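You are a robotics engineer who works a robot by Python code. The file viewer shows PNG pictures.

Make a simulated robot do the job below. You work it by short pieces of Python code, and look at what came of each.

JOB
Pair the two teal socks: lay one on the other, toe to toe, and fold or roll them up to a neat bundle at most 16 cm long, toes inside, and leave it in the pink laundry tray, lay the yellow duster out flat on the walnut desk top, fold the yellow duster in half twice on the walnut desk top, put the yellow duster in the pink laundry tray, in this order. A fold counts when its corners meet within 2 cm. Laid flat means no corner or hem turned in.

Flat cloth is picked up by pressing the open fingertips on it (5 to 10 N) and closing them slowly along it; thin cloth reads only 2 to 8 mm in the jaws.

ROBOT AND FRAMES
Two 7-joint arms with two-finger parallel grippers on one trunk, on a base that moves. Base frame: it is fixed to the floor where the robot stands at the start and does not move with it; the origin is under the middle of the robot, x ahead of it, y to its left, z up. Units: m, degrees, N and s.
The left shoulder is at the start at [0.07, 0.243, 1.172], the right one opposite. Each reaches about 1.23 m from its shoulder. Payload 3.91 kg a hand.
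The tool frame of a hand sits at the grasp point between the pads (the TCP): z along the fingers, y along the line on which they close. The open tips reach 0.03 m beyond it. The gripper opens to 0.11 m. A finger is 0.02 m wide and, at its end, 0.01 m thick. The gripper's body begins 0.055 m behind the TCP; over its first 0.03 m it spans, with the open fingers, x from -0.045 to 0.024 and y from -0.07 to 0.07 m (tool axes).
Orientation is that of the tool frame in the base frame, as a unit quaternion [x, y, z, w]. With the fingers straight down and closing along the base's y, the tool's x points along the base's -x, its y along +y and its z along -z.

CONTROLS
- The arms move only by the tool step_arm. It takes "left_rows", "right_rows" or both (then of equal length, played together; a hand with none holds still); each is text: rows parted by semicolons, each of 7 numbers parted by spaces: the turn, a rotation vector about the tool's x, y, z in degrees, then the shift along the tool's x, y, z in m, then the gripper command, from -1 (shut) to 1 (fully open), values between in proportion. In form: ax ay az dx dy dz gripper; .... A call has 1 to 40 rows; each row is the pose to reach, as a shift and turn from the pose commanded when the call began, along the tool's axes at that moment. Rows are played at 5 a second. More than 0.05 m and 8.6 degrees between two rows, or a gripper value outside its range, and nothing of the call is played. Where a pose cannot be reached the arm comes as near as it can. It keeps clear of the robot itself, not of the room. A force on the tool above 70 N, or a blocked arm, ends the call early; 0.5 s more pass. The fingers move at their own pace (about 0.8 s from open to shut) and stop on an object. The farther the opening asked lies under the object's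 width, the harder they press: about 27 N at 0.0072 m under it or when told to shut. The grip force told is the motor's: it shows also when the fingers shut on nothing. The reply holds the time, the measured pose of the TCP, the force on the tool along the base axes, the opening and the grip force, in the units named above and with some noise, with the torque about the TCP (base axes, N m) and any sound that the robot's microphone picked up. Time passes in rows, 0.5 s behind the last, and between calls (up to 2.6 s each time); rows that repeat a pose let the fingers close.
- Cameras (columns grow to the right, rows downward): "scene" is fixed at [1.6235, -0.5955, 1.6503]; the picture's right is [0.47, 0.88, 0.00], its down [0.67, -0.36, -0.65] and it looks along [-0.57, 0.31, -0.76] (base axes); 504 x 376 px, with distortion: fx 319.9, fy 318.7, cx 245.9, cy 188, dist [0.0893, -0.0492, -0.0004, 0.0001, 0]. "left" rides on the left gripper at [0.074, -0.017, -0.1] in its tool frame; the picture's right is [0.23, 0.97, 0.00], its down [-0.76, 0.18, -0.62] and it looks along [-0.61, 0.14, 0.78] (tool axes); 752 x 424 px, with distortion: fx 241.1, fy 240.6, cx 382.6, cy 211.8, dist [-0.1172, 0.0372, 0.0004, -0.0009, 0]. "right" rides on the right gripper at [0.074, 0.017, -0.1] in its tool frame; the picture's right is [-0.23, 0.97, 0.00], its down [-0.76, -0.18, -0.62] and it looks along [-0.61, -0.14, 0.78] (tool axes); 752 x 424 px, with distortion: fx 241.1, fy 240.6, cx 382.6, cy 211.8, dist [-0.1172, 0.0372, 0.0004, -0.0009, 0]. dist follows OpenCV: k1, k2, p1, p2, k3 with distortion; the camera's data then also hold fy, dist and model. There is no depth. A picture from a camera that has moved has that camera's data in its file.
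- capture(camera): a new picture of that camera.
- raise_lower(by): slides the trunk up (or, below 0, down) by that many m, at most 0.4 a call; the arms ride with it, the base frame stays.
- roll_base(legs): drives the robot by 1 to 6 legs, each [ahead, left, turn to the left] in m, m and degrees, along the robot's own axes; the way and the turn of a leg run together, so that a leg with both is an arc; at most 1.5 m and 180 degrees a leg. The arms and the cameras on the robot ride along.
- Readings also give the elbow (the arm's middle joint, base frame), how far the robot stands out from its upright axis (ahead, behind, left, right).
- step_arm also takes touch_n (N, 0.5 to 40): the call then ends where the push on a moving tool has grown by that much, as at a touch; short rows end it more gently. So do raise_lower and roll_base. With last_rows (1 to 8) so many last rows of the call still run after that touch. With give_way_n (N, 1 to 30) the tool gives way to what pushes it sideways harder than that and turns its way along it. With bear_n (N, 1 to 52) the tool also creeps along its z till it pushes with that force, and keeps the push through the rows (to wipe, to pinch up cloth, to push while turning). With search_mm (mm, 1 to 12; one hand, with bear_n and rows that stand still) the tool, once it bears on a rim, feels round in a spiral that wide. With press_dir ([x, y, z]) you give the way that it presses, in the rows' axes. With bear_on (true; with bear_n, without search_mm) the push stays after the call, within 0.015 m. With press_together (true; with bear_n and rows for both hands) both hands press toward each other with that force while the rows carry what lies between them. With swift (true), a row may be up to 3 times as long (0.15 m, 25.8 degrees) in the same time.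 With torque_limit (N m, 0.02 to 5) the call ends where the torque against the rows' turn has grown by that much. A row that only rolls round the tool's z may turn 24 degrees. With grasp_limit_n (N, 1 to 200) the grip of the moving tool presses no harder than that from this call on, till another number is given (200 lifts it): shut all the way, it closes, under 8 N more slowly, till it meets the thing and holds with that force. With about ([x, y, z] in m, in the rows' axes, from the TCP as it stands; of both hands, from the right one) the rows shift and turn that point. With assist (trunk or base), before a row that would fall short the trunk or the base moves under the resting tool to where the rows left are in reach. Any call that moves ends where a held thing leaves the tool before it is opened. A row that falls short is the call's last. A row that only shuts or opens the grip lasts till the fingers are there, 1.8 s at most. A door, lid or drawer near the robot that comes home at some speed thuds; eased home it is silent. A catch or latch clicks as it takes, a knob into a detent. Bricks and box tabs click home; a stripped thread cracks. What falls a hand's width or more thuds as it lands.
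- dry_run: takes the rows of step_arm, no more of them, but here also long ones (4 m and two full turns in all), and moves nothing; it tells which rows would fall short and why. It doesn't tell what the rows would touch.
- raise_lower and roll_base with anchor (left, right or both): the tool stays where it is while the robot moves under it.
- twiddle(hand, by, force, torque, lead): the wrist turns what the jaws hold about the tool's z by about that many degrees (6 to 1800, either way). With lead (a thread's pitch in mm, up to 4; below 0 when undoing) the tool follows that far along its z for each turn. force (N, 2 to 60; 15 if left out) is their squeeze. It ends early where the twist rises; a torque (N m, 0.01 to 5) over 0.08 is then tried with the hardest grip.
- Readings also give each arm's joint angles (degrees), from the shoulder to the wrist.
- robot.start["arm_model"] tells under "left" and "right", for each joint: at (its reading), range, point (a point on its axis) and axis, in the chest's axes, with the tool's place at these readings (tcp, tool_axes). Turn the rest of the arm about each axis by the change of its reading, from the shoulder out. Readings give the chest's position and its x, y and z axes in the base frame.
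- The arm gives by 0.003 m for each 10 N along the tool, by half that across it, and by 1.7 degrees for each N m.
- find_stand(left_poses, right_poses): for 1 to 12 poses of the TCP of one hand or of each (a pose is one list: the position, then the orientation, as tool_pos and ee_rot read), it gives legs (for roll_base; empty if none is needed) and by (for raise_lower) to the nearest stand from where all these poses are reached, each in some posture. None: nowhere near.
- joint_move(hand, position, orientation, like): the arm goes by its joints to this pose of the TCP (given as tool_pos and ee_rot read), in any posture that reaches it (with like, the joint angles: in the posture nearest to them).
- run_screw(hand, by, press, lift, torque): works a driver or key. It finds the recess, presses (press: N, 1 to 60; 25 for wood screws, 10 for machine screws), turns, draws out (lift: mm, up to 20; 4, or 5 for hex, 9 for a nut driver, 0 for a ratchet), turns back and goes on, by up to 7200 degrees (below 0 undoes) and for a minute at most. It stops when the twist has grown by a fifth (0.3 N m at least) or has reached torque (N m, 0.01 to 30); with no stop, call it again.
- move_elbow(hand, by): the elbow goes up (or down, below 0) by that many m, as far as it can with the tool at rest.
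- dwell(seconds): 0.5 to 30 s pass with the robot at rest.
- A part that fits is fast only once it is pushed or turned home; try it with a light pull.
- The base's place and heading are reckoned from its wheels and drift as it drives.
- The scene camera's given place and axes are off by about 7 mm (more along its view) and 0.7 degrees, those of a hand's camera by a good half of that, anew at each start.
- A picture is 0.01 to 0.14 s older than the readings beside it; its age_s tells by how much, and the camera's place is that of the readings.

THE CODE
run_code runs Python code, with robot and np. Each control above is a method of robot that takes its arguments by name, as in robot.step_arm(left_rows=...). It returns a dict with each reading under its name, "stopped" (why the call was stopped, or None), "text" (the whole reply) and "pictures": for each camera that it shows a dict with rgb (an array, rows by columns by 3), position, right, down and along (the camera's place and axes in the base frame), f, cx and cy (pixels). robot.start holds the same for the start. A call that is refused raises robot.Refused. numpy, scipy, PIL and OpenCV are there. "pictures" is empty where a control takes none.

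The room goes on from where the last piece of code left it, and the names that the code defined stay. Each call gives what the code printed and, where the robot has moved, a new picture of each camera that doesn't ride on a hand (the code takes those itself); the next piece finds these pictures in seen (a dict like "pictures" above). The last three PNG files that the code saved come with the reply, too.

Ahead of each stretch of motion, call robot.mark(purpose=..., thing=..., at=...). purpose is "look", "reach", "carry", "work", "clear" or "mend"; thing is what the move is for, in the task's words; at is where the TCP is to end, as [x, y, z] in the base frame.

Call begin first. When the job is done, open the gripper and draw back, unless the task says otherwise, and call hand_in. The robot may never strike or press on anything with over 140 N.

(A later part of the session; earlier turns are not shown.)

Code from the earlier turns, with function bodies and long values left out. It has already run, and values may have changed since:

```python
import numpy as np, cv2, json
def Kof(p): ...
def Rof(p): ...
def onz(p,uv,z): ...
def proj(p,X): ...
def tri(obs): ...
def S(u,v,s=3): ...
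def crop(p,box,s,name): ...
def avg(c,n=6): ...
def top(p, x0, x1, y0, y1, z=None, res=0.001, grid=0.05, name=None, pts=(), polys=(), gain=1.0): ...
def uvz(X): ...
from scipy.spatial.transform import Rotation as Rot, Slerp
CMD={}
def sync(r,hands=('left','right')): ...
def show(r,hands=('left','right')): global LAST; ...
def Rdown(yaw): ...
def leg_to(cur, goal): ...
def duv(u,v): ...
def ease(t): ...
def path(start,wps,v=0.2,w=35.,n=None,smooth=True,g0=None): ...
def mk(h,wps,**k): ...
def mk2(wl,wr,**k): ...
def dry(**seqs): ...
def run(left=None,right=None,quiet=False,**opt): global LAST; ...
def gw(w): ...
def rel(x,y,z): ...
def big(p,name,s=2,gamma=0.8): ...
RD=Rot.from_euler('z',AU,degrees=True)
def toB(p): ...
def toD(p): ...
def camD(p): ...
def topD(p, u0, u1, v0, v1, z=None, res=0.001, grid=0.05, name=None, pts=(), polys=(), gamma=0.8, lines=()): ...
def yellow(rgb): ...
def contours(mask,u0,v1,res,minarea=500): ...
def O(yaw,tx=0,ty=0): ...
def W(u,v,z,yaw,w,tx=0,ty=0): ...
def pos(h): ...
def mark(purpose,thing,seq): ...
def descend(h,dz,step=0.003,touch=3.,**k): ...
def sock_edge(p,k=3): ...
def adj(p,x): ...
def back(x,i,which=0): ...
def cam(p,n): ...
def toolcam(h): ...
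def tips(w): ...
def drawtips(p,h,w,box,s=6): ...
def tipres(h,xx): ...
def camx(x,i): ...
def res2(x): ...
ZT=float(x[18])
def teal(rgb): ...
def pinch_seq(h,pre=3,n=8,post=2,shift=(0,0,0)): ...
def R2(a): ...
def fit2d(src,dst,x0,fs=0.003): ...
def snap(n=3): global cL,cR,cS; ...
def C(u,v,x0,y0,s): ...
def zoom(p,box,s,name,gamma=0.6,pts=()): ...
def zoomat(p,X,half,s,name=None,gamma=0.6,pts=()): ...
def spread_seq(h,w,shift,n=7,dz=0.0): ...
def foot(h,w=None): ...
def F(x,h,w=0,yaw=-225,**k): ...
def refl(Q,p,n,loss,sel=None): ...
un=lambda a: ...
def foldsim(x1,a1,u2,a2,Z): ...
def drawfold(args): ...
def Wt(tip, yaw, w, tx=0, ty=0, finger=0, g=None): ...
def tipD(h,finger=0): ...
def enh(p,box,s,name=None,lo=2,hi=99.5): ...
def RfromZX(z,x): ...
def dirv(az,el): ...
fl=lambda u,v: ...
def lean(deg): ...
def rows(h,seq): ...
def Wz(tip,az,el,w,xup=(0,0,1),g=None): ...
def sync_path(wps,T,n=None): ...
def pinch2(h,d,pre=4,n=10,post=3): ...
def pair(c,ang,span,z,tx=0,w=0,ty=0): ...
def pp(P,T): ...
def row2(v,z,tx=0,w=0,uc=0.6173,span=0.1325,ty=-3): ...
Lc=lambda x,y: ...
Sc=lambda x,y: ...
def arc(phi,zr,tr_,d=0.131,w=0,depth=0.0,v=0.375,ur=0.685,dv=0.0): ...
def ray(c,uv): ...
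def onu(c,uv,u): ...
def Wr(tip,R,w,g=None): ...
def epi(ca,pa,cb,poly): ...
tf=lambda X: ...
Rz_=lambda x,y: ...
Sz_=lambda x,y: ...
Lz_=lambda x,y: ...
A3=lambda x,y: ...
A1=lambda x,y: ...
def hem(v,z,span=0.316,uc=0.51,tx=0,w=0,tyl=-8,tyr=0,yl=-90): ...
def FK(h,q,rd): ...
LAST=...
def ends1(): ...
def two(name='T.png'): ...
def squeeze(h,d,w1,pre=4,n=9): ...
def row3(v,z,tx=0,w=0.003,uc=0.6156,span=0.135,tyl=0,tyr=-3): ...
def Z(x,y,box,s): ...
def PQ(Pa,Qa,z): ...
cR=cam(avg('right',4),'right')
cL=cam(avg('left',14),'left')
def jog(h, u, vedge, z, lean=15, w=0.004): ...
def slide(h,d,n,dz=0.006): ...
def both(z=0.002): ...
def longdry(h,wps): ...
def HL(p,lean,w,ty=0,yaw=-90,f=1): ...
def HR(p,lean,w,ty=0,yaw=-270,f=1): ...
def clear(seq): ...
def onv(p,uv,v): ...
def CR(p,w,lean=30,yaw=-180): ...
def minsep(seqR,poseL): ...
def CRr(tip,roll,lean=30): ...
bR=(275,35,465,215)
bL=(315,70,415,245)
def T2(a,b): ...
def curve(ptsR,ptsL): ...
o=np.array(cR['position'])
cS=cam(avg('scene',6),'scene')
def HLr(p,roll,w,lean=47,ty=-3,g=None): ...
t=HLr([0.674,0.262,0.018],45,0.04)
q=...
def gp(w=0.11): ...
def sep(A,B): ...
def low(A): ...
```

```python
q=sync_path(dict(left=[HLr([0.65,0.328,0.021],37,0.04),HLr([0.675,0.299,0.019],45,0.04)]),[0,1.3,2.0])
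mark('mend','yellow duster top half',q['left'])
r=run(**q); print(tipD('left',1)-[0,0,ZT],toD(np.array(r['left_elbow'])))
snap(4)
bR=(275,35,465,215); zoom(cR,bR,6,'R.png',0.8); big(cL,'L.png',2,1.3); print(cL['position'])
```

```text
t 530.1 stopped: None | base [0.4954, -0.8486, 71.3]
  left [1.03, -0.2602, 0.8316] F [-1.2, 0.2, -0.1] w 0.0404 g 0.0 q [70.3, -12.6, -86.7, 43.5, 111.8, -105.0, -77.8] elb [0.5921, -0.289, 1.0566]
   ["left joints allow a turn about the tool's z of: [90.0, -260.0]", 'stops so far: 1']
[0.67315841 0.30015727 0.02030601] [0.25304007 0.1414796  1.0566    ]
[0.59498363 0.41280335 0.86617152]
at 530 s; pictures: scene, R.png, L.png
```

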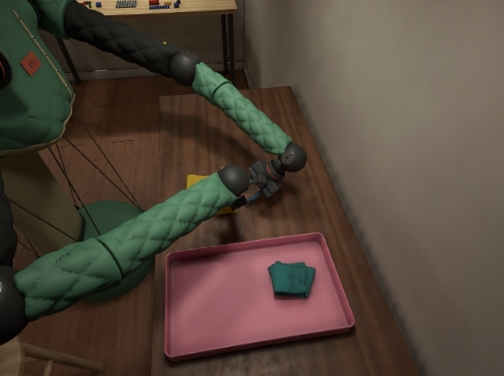

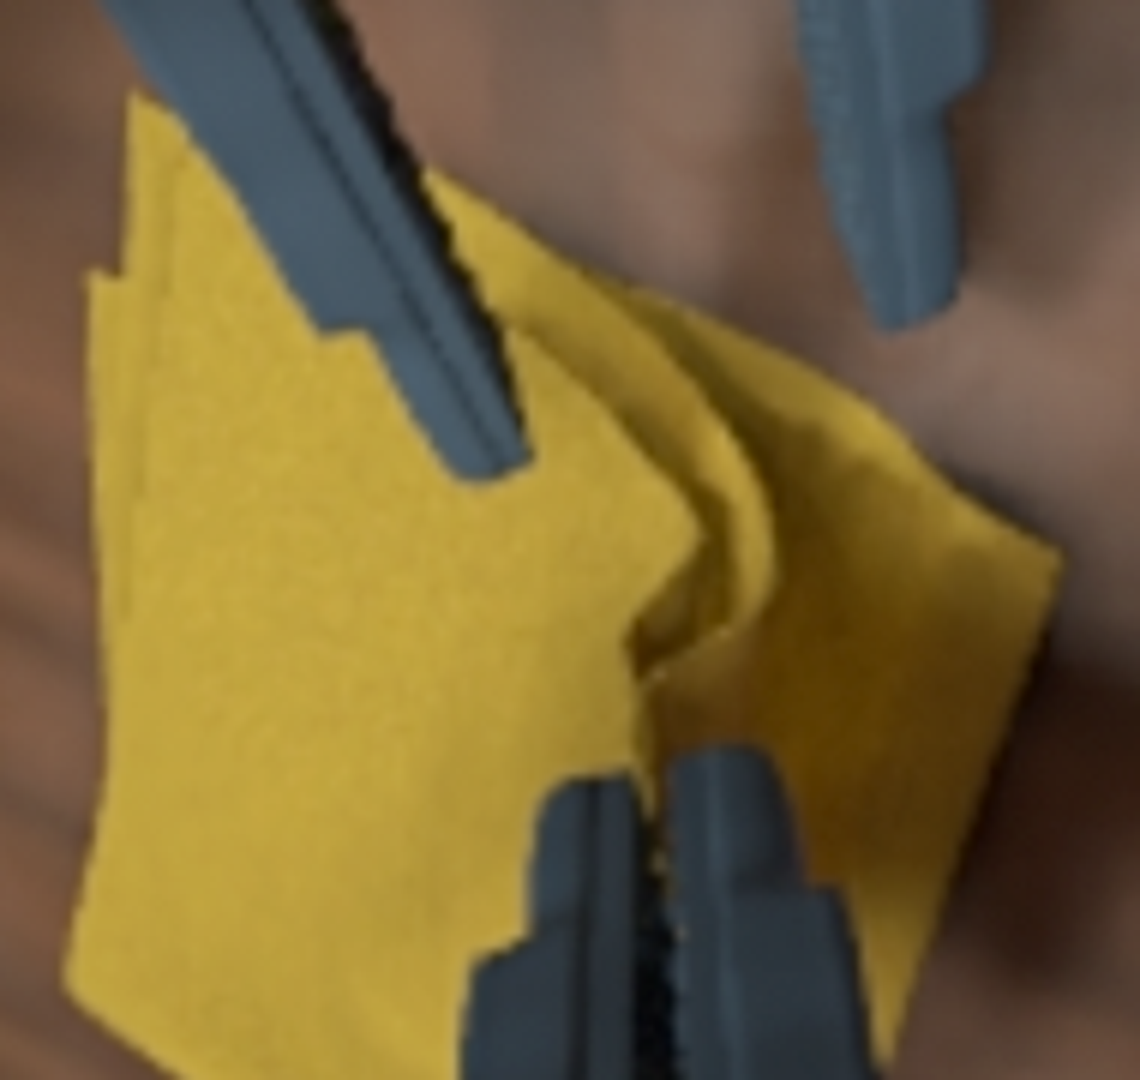

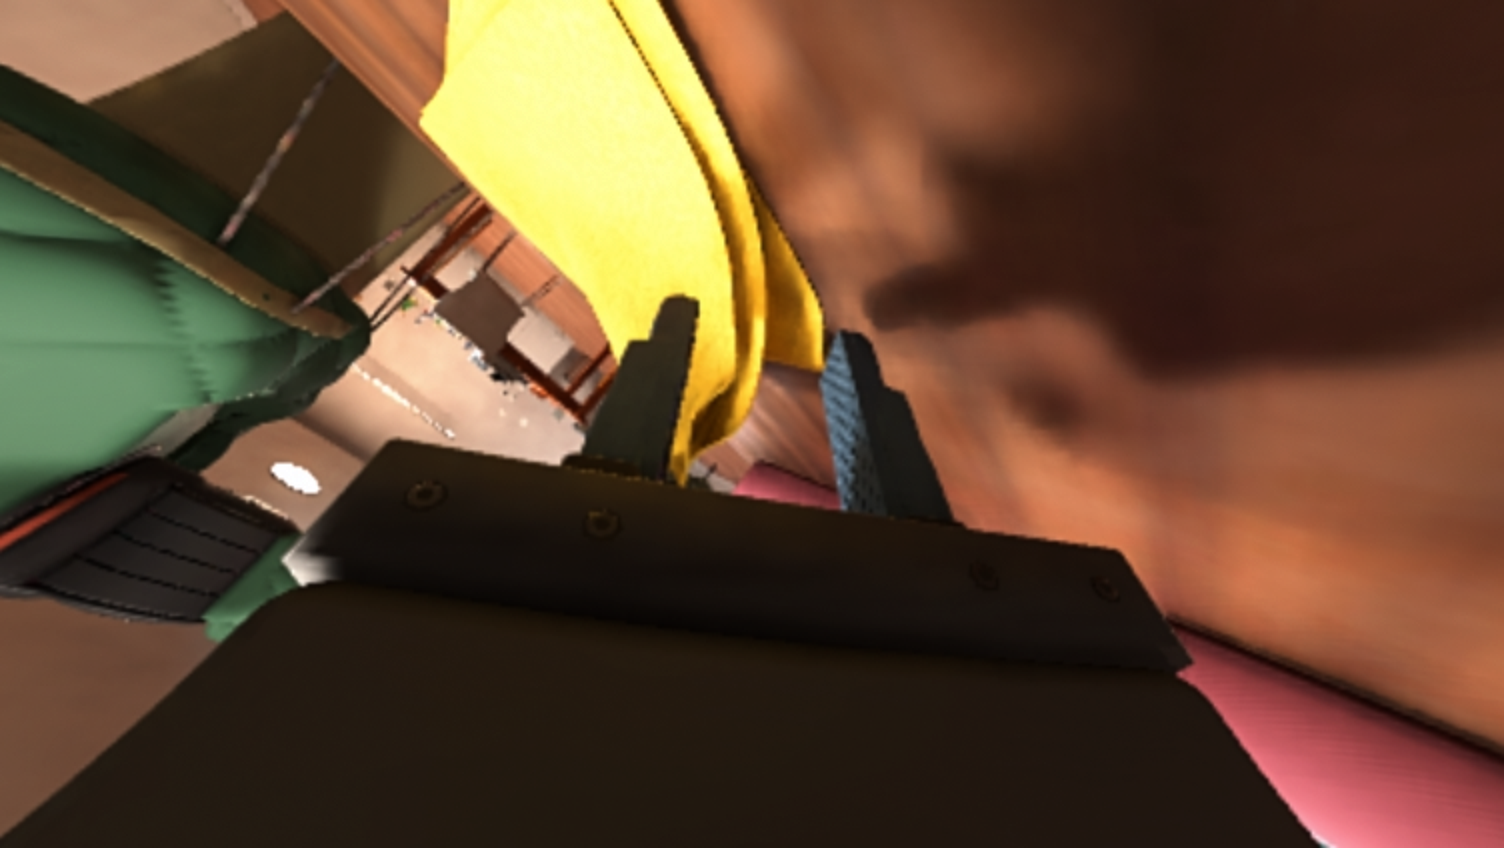

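```python
bL=(0,0)
def curve(ptsR,ptsL,sL=2):
    from scipy.interpolate import interp1d
    PL=np.array(ptsL,float); t=np.r_[0,np.cumsum(np.linalg.norm(np.diff(PL,axis=0),axis=1))]; D=interp1d(t,PL,axis=0)(np.linspace(0,t[-1],200))
    for a in ptsR:
        best=min((tri([(cR,Z(*a,bR,6)),(cL,Z(*b,bL,sL))]) for b in D),key=lambda x:x[1][0]); print(a,np.round(best[0]-[0,0,ZT],4),round(best[1][0],4))
curve([(450,185),(580,270),(650,335),(720,415),(765,490),(777,560),(750,618)],[(660,0),(700,80),(730,145),(752,205),(764,270),(765,340),(755,400),(735,432),(700,452)])
print(); curve([(540,340),(640,440),(700,530)],[(610,0),(660,80),(700,165),(725,245),(735,320),(735,375),(705,410)])
```

```text
(450, 185) [0.606  0.2984 0.0022] 0.0
(580, 270) [0.632  0.2924 0.007 ] 0.0
(650, 335) [0.6475 0.2881 0.0134] 0.0
(720, 415) [0.6638 0.2832 0.0235] 0.0003
(765, 490) [0.6771 0.2799 0.0376] 0.0009
(777, 560) [0.6809 0.2732 0.0375] 0.0
(750, 618) [ 0.6551  0.242  -0.021 ] 0.0001

(540, 340) [0.6571 0.2939 0.0555] 0.0
(640, 440) [0.6574 0.2796 0.0307] 0.0
(700, 530) [0.6689 0.2724 0.0349] 0.0005
at 530 s; pictures: none, as the robot has not moved
```

```python
q=sync_path(dict(left=[HLr([0.678,0.278,0.0175],45,0.04),HLr([0.677,0.258,0.0178],45,0.04),HLr([0.662,0.258,0.022],38,0.036),HLr([0.635,0.262,0.025],22,0.028),HLr([0.605,0.267,0.025],8,0.02)]),[0,0.5,1.0,1.5,2.3,3.1])
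print(sep(q['left'],(*CMD['right'],-1)).min(),low(q['left']).min())
mark('mend','yellow duster top half',q['left'])
r=run(**q); print(tipD('left',1)-[0,0,ZT],toD(np.array(r['left_elbow'])))
snap(4)
zoom(cR,bR,6,'R.png',0.8); big(cL,'L.png',2,1.3); print(cL['position'])
```

```text
0.026 0.006
t 534.3 stopped: None | base [0.4954, -0.8486, 71.3]
  left [0.9686, -0.2698, 0.8352] F [0.5, 0.3, 0.4] w 0.0203 g 0.0 q [71.1, -2.7, -89.6, 60.1, 115.7, -100.7, -34.8] elb [0.512, -0.2416, 1.0561]
   ["left joints allow a turn about the tool's z of: [140.0, -220.0]", 'stops so far: 1']
[0.60528361 0.26807855 0.02628215] [0.16181562 0.15994228 1.0561    ]
[0.5242426  0.35196542 0.90346646]
at 534 s; pictures: scene, R.png, L.png
```

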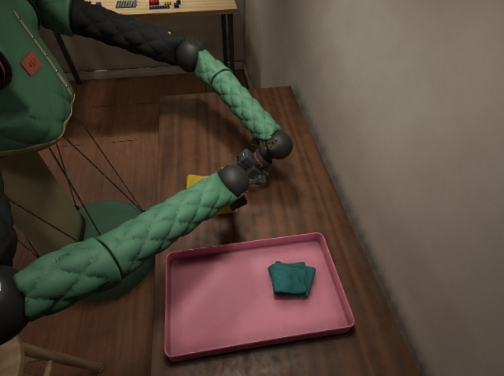

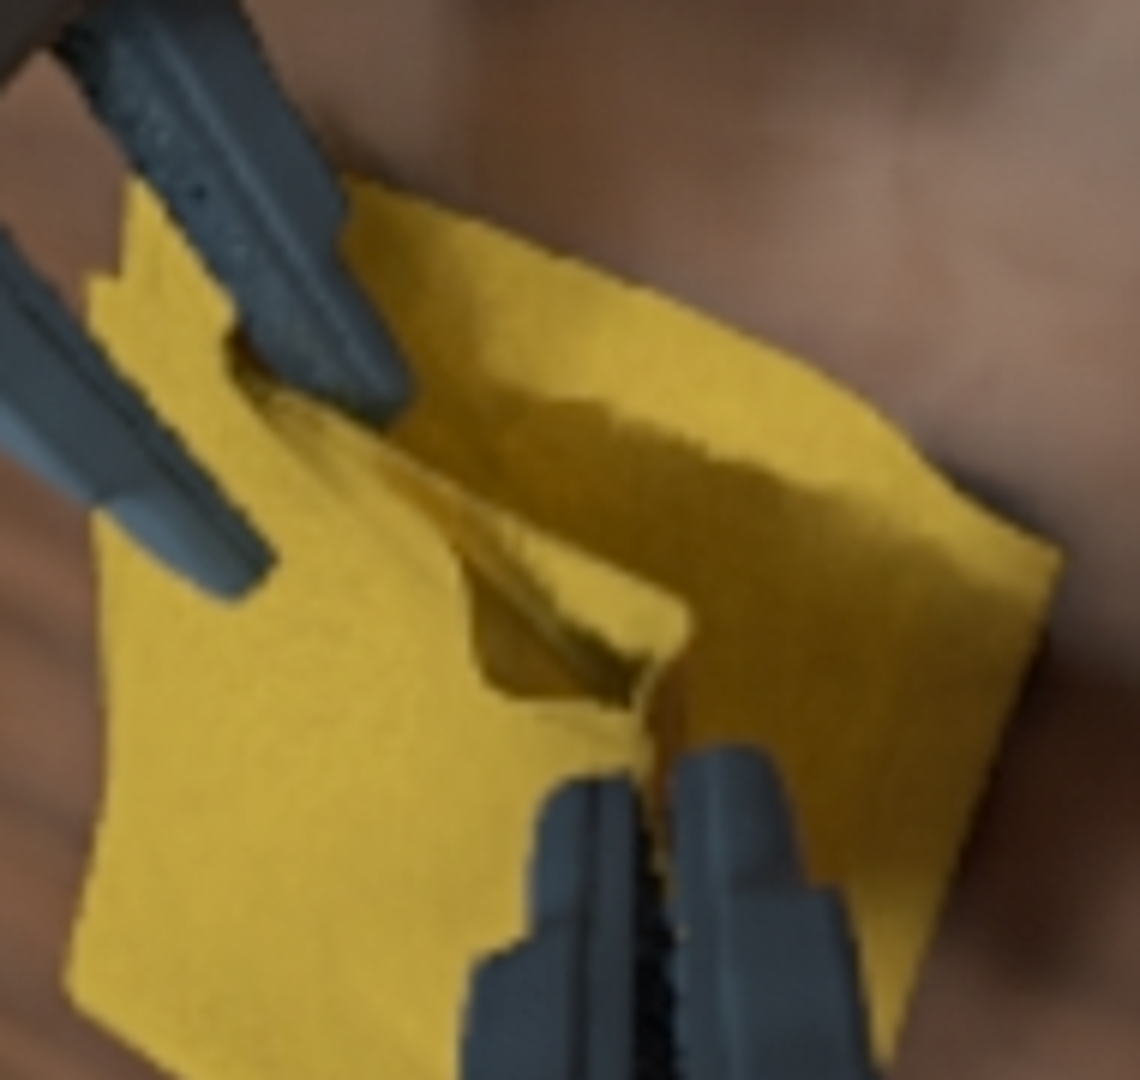

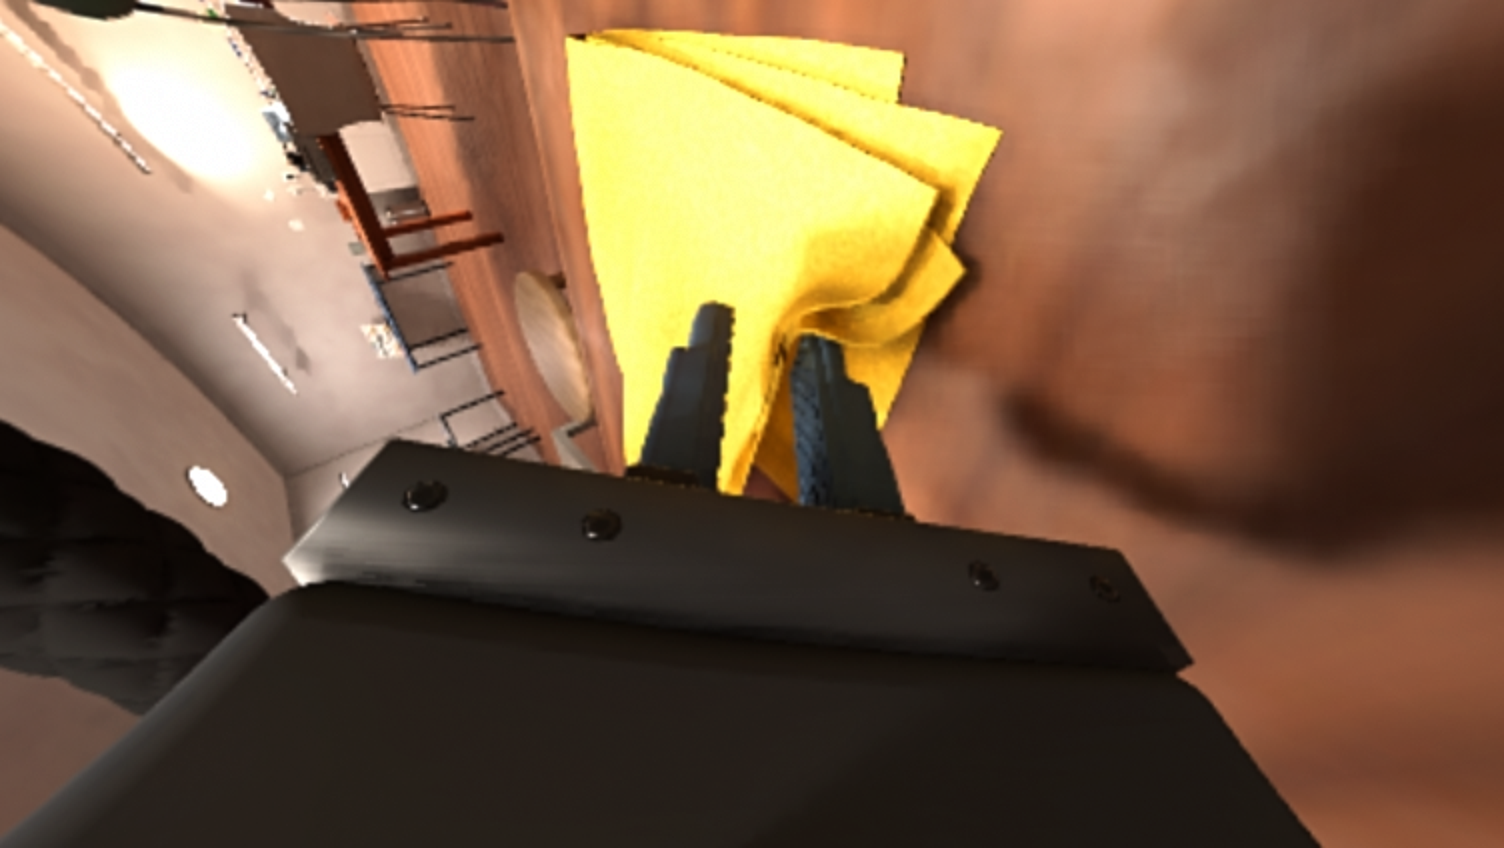

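```python
cL=cam(avg('left',8),'left')
bL=(350,80,510,250); zoom(cL,bL,6,'L.png',1.8)
def T2(a,b,s=6): 
    X,e=tri([(cR,Z(*a,bR,6)),(cL,Z(*b,bL,s))]); return np.round(X-[0,0,ZT],4),np.round(e[0],4)
for nm,xy in dict(L4=(905,50),L3=(1003,131),L1=(940,192),L2=(968,270)).items(): print(nm,np.round(onz(cL,[Z(*xy,(0,0),2)],ZT+(0.001 if nm in('L3','L4') else 0.004))[0],4))
```

```text
L4 [0.525  0.2718 0.7823]
L3 [0.5381 0.3014 0.7823]
L1 [0.5537 0.2913 0.7853]
L2 [0.5698 0.3042 0.7853]
at 534 s; pictures: L.png
```

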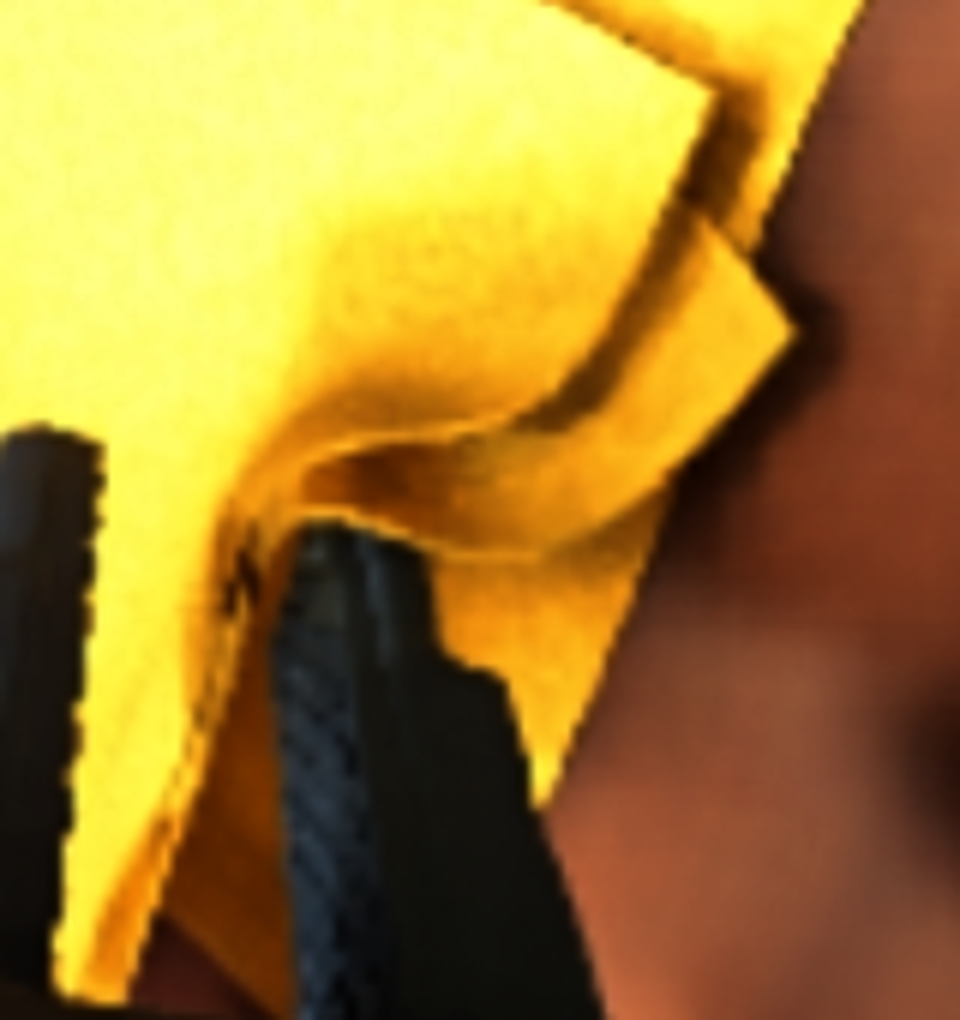

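```python
q=sync_path(dict(left=[HLr([0.614,0.263,0.019],14,0.025,lean=46),HLr([0.614,0.260,0.0145],20,0.03,lean=45),HLr([0.602,0.261,0.014],22,0.03,lean=44),HLr([0.590,0.262,0.014],22,0.03,lean=44)]),[0,0.6,1.1,1.7,2.3])
print(low(q['left']))
mark('mend','yellow duster top half',q['left'])
r=run(**q); print(tipD('left',1)-[0,0,ZT],toD(np.array(r['left_elbow'])))
snap(6)
zoom(cR,bR,6,'R.png',0.8); bL=(340,70,510,250); zoom(cL,bL,6,'L.png',1.8)
```

```text
[0.014 0.013 0.011 0.009 0.007 0.005 0.004 0.004 0.003 0.003 0.003 0.003
 0.003 0.003]
t 537.5 stopped: None | base [0.4954, -0.8486, 71.3]
  left [0.9439, -0.2716, 0.8267] F [1.2, -0.8, 0.5] w 0.0301 g 0.0 q [70.1, 0.4, -89.0, 65.4, 112.2, -98.8, -47.3] elb [0.4854, -0.2299, 1.0493]
   ["left joints allow a turn about the tool's z of: [120.0, -240.0]", 'stops so far: 1']
[0.58690837 0.26257842 0.01451464] [0.13284852 0.1622568  1.0493    ]
at 538 s; pictures: scene, R.png, L.png
```

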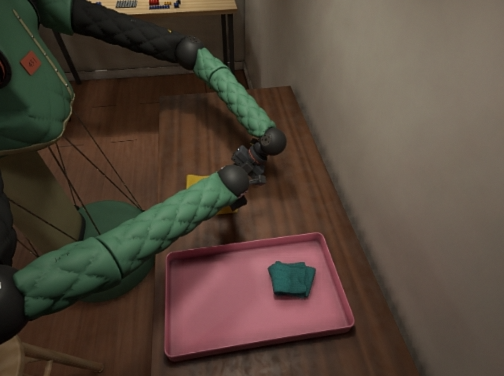

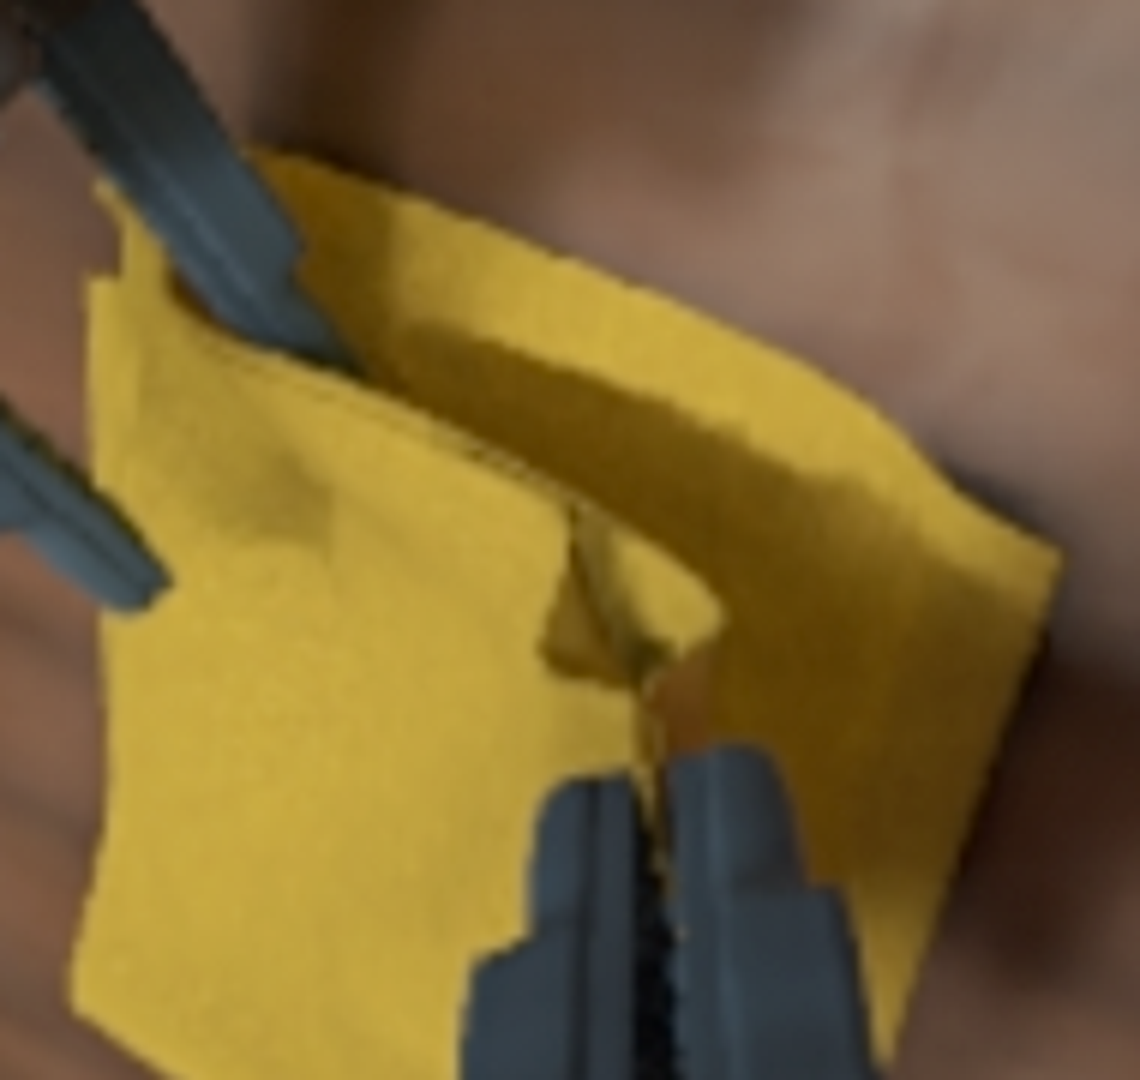

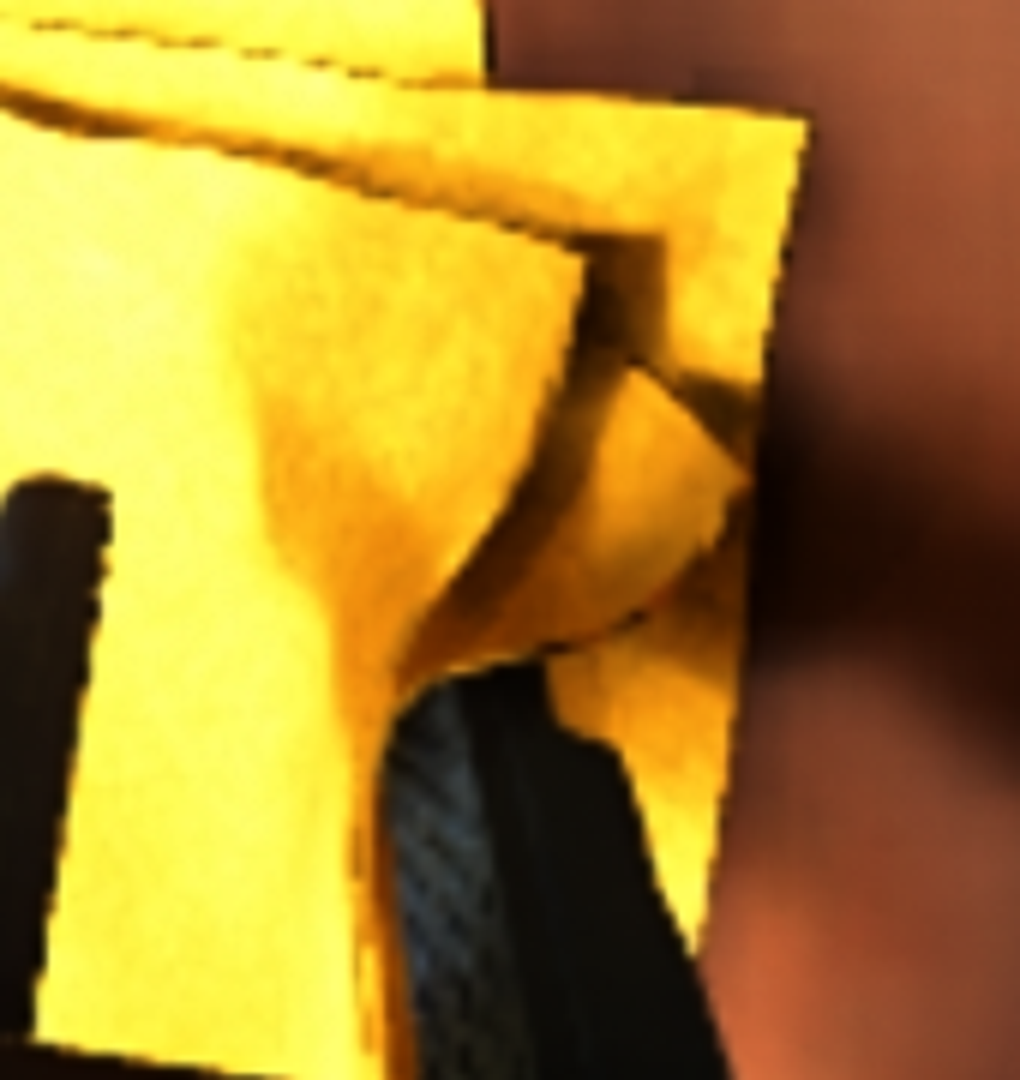

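```python
def intool(h,p,uv,axis,val):
    R=RD.inv()*Rot.from_quat(LAST[h+'_ee_rot']); o=R.inv().apply(np.array(p['position'])-toD(np.array(LAST[h+'_tool_pos']))); d=R.inv().apply(ray(p,[uv])[0])
    return np.round(o+d*(val-o[axis])/d[axis],4)
for xy in ((440,680),(400,700),(380,760),(360,900)): print(xy,intool('left',cL,Z(*xy,bL,6),0,0.01),intool('left',cL,Z(*xy,bL,6),1,0.014))
for xy in ((250,340),(355,378)): print(xy,intool('left',cR,Z(*xy,bR,6),1,0.015))
for nm,xy,z in (('L3',(808,120),0.001),('L1',(585,255),0.006),('L1',(585,255),0.012),('L2',(750,480),0.003)): print(nm,np.round(onz(cL,[Z(*xy,bL,6)],ZT+z)[0],4))
print(T2((97,183),(585,255)))
zoom(cR,(280,70,380,130),11,'R.png',1.0); zoom(cL,(375,150,445,250),10,'L.png',1.4)
```

```text
(440, 680) [0.01   0.0143 0.0058] [0.0106 0.014  0.0048]
(400, 700) [0.01   0.0103 0.0012] [0.0017 0.014  0.0151]
(380, 760) [ 0.01    0.0079 -0.0081] [-0.0052  0.014   0.0149]
(360, 900) [ 0.01    0.0052 -0.0254] [-0.0147  0.014   0.0049]
(250, 340) [-0.0824  0.015  -0.0548]
(355, 378) [-0.1361  0.015  -0.0957]
L3 [0.5381 0.2997 0.7823]
L1 [0.5482 0.283  0.7873]
L1 [0.5456 0.2871 0.7933]
L2 [0.5674 0.2962 0.7843]
(array([0.5454, 0.2884, 0.0126]), np.float64(0.0008))
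at 538 s; pictures: R.png, L.png
```

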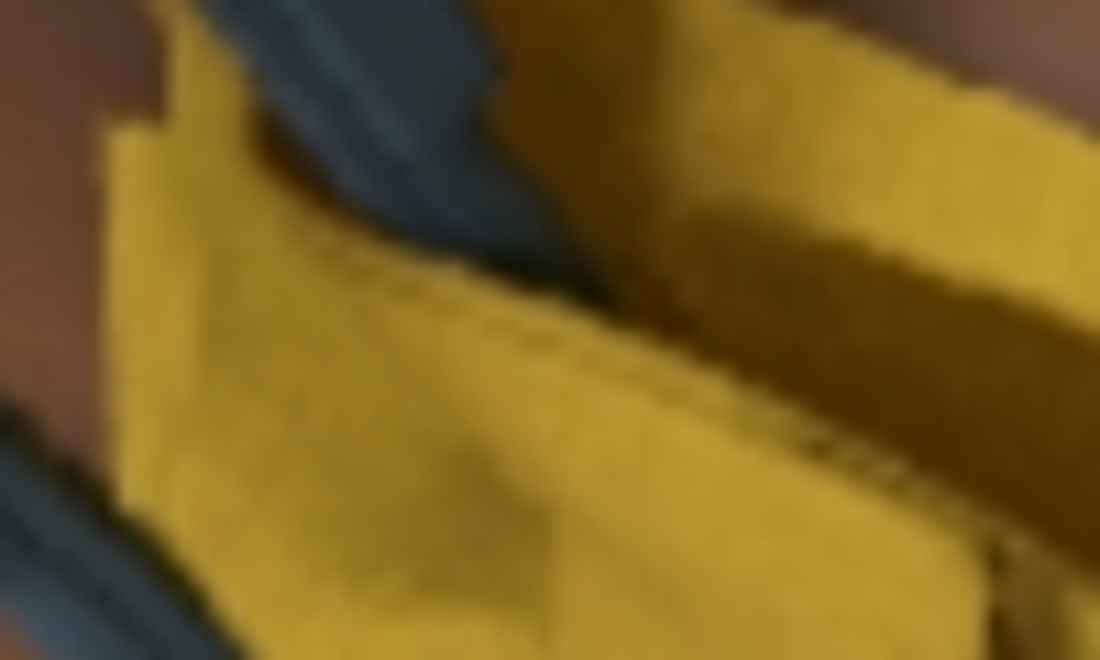

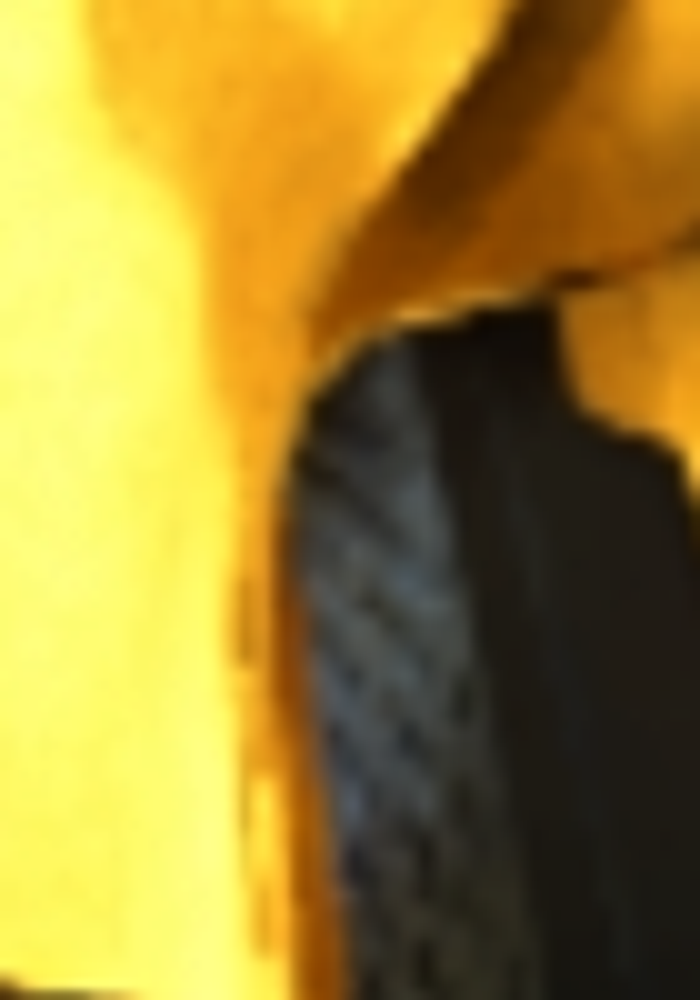

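```python
q=sync_path(dict(left=[HLr([0.5735,0.2635,0.014],20,0.024,lean=44)]),[0,0.9])
mark('mend','yellow duster top half',q['left'])
r=run(**q); print(tipD('left',1)-[0,0,ZT],toD(np.array(r['left_elbow'])))
snap(6)
zoom(cR,(260,50,380,150),9,'R.png',0.9); bL=(340,70,510,250); zoom(cL,bL,6,'L.png',1.6)
```

```text
t 539.5 stopped: None | base [0.4954, -0.8486, 71.3]
  left [0.9313, -0.265, 0.8263] F [0.0, -1.0, 0.6] w 0.0252 g 0.0 q [70.9, 1.8, -90.0, 66.6, 113.2, -98.3, -46.0] elb [0.4729, -0.2246, 1.0517]
   ["left joints allow a turn about the tool's z of: [120.0, -240.0]", 'stops so far: 1']
[0.57146698 0.26314471 0.01552553] [0.11930123 0.16315731 1.0517    ]
at 540 s; pictures: scene, R.png, L.png
```

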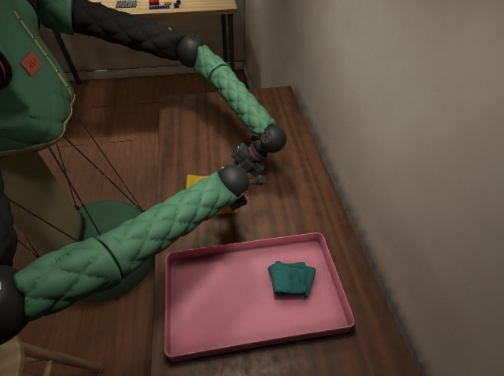

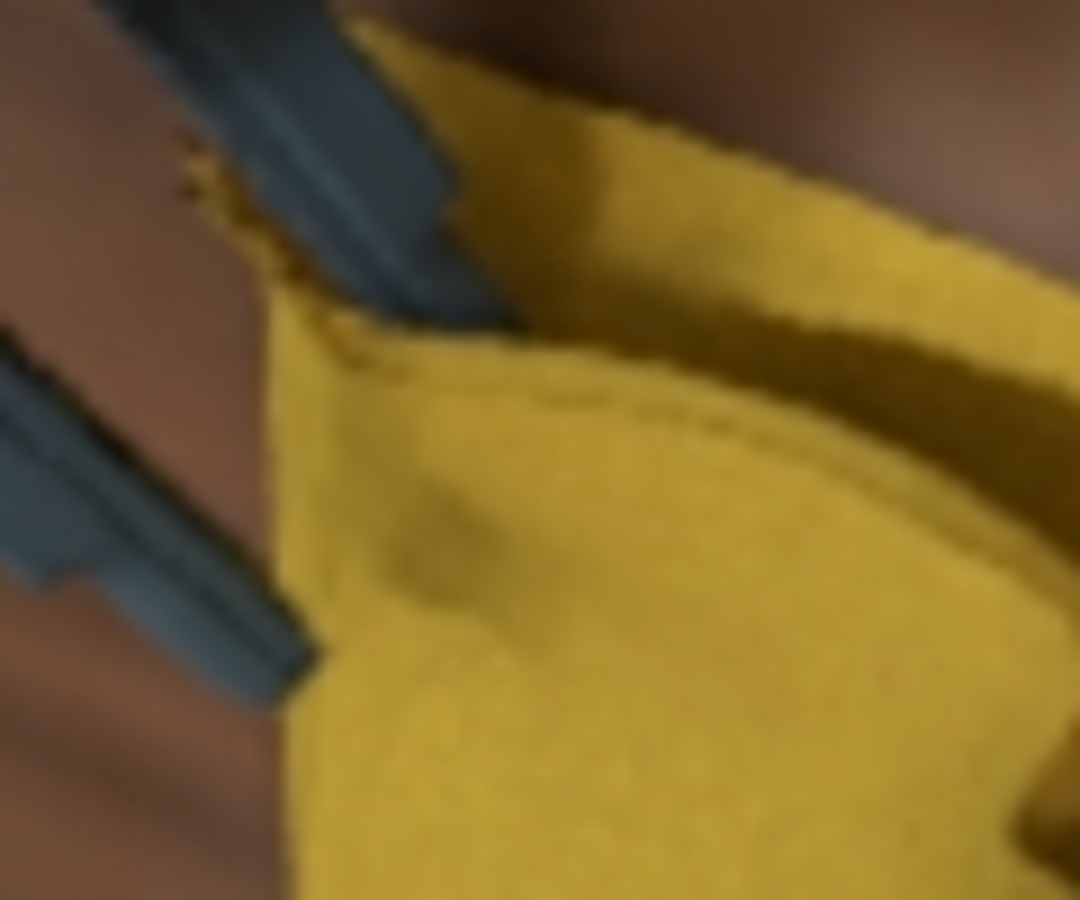

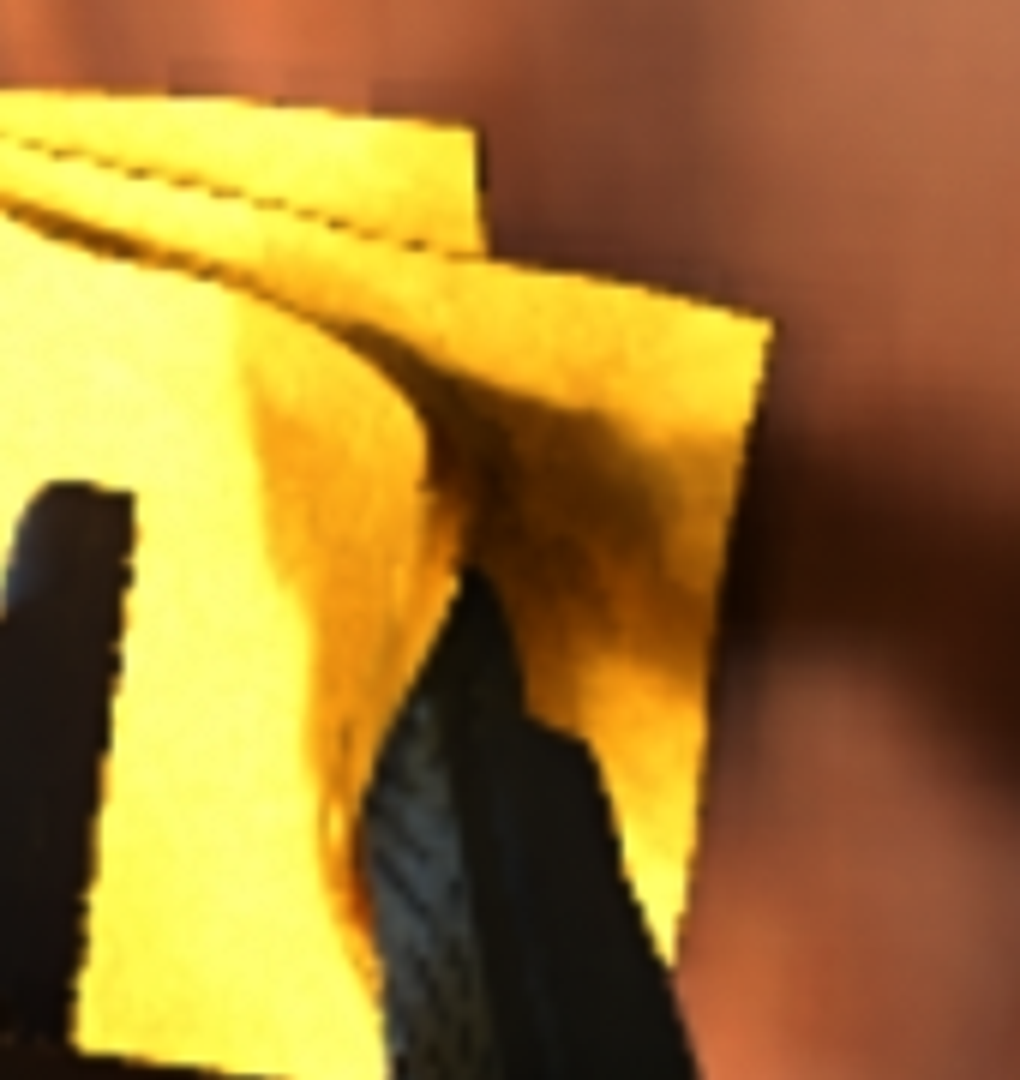

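```python
bRz=(260,50)
for a,b in (((190,195),(425,440)),((197,150),(465,520))):
    X,e=tri([(cR,Z(*a,bRz,9)),(cL,Z(*b,bL,6))]); R=RD.inv()*Rot.from_quat(LAST['left_ee_rot']); print(np.round(X-[0,0,ZT],4),np.round(e[0],4),np.round(R.inv().apply(X-toD(np.array(LAST['left_tool_pos']))),4))
seq=[HLr([0.5735,0.2635,z],20,w,lean=44) for w,z in ((0.019,0.0145),(0.013,0.015),(0.007,0.016),(0.001,0.017))]
seq+=[(seq[-1][0],seq[-1][1],-1.0)]
mark('mend','yellow duster top half',seq)
r=run(left=seq); print(tipD('left',1)-[0,0,ZT])
snap(6)
zoom(cR,(260,50,380,150),9,'R.png',0.9); bL=(340,70,510,250); zoom(cL,bL,6,'L.png',1.6)
```

```text
[0.5423 0.2831 0.0226] 0.0008 [0.0299 0.0104 0.01  ]
[0.5469 0.2883 0.0251] 0.0007 [0.0262 0.0141 0.0047]
t 540.9 stopped: None | base [0.4954, -0.8486, 71.3]
  left [0.9389, -0.26, 0.8212] F [-0.2, -0.2, 0.3] w 0.003 g 27.0 q [70.7, 0.9, -89.8, 64.5, 113.1, -98.7, -46.6] elb [0.4833, -0.2298, 1.0522]
   ["left joints allow a turn about the tool's z of: [120.0, -240.0]", 'stops so far: 1']
[0.57283582 0.26281571 0.01753525]
at 541 s; pictures: scene, R.png, L.png
```

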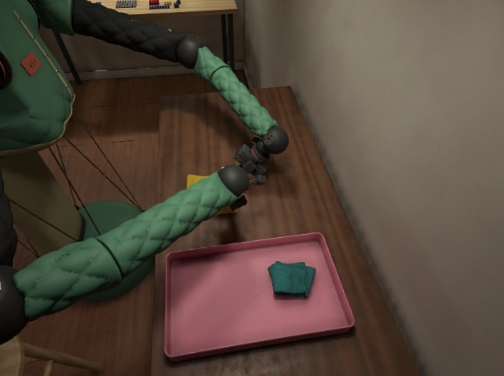

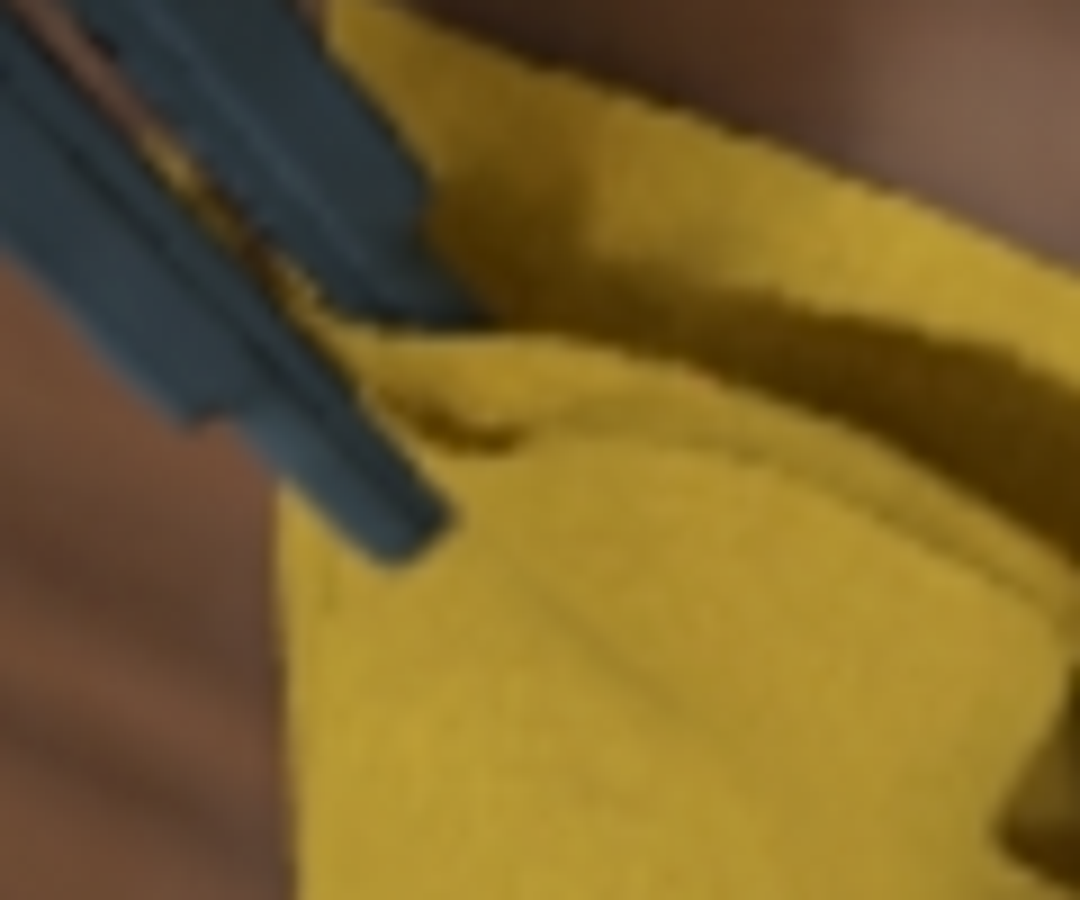

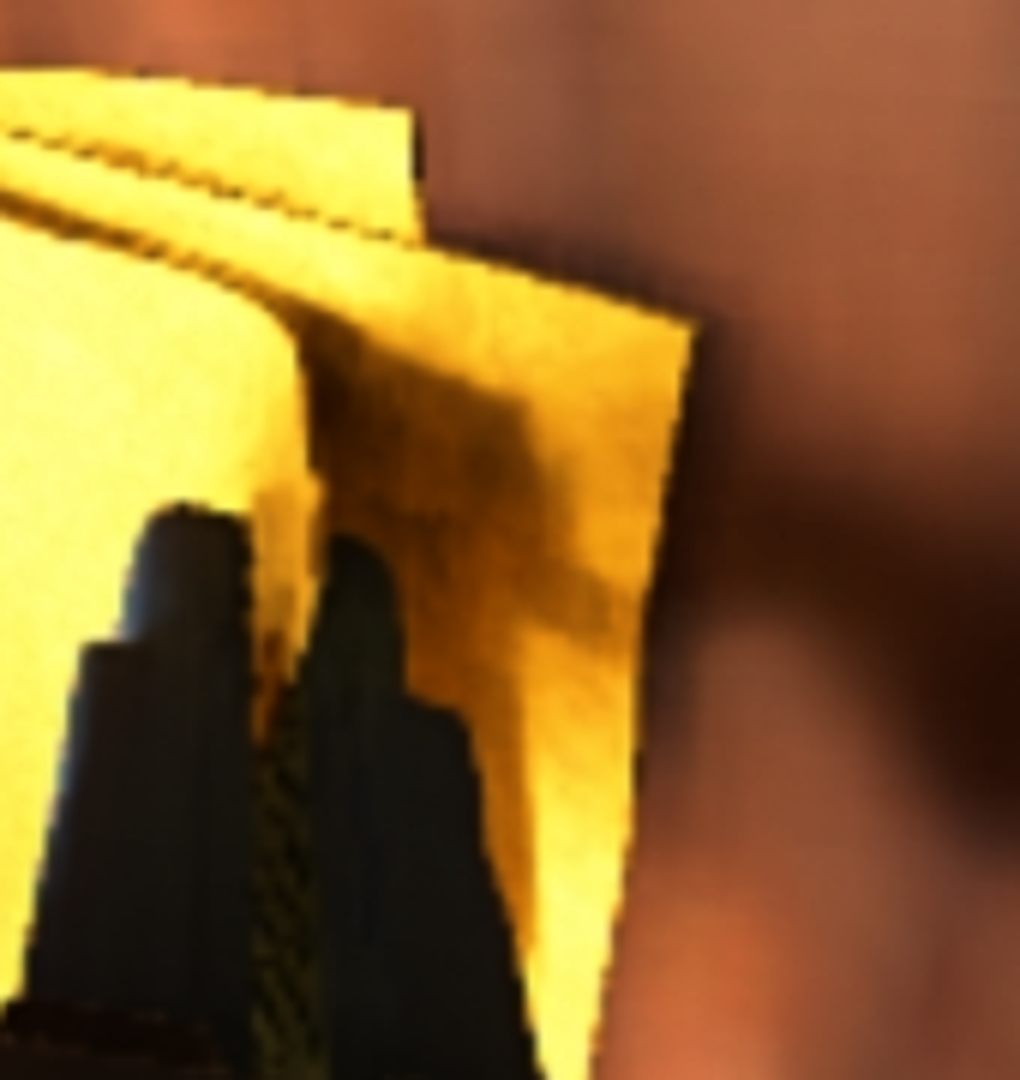

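```python
def BL(u,v,z,lean,roll=0,ty=-8,w=None):
    R=O(-90,tx=lean,ty=ty)*Rot.from_euler('z',roll,degrees=True); return (toB([u,v,ZT+z])-R.apply([0,0,0.03]),R,-1.0 if w is None else gw(w))
def BR(u,v,z,roll,lean,w=None):
    p,R,g=CRr([u,v,ZT+z],roll,lean); return (p,R,g if w is None else gw(w))
sync(LAST,('left','right'))
L=[BL(0.562,0.245,0.065,42,10,-6),BL(0.556,0.19,0.122,28,3),BL(0.553,0.115,0.146,4),BL(0.552,0.045,0.128,-18),BL(0.552,-0.005,0.09,-32)]
Rw=[BR(0.690,0.240,0.095,32,38),BR(0.690,0.187,0.138,58,50),BR(0.690,0.110,0.158,90,55),BR(0.690,0.04,0.136,118,52),BR(0.690,-0.012,0.095,138,46)]
q=sync_path(dict(left=L,right=Rw),[0,0.9,1.8,2.7,3.6,4.4])
print(sep(q['left'],q['right']).min(),low(q['left']).min(),low(q['right']).min())
q2=dict(left=q['left']+[BL(0.552,-0.045,0.07,-36)],right=q['right']+[BR(0.69,-0.05,0.072,145,42)])
dry(**q2)
```

```text
0.086 0.011 0.067
DRY every row is in reach
at 541 s; pictures: scene
```

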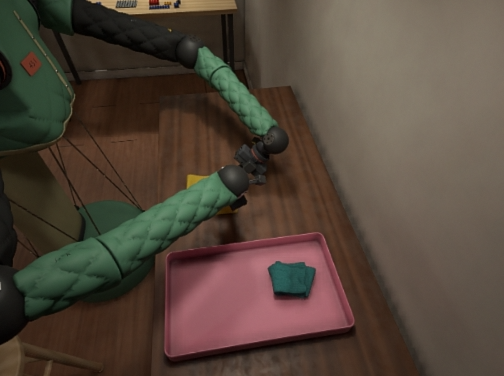

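```python
q=sync_path(dict(left=L[:3],right=Rw[:3]),[0,0.9,1.8,2.7])
mark('mend','yellow duster top half',q['left'])
r=run(**q); print(tipD('left')-[0,0,ZT],tipD('right')-[0,0,ZT],toD(np.array(r['left_elbow'])),toD(np.array(r['right_elbow'])))
snap(4)
big(cR,'R.png',2,0.7); big(cL,'L.png',2,1.2); zoomat(cS,[0.60,0.18,ZT+0.05],70,7,'S.png',0.8)
```

```text
t 544.6 stopped: None | base [0.4954, -0.8486, 71.3]
  left [0.8628, -0.4084, 0.9557] F [1.6, -1.4, -0.8] w 0.003 g 27.4 q [84.9, 12.6, -94.7, 114.0, 84.7, -77.7, 10.7] elb [0.3844, -0.1722, 1.1842]
  right [1.0164, -0.4721, 0.9565] F [-1.4, 0.3, 0.7] w 0.0025 g 25.7 q [61.4, 89.0, -81.2, 124.8, -44.8, 49.9, -81.9] elb [1.277, -0.9958, 1.2138]
   ["left joints allow a turn about the tool's z of: [180.0, -160.0]", "right joints allow a turn about the tool's z of: [250.0, -90.0]", 'stops so far: 1']
[0.55232081 0.11566556 0.14480089] [0.68932134 0.10797977 0.15807022] [0.01850058 0.18358375 1.1842    ] [ 1.13208532 -0.30116438  1.2138    ]
at 545 s; pictures: scene, R.png, L.png, S.png
```

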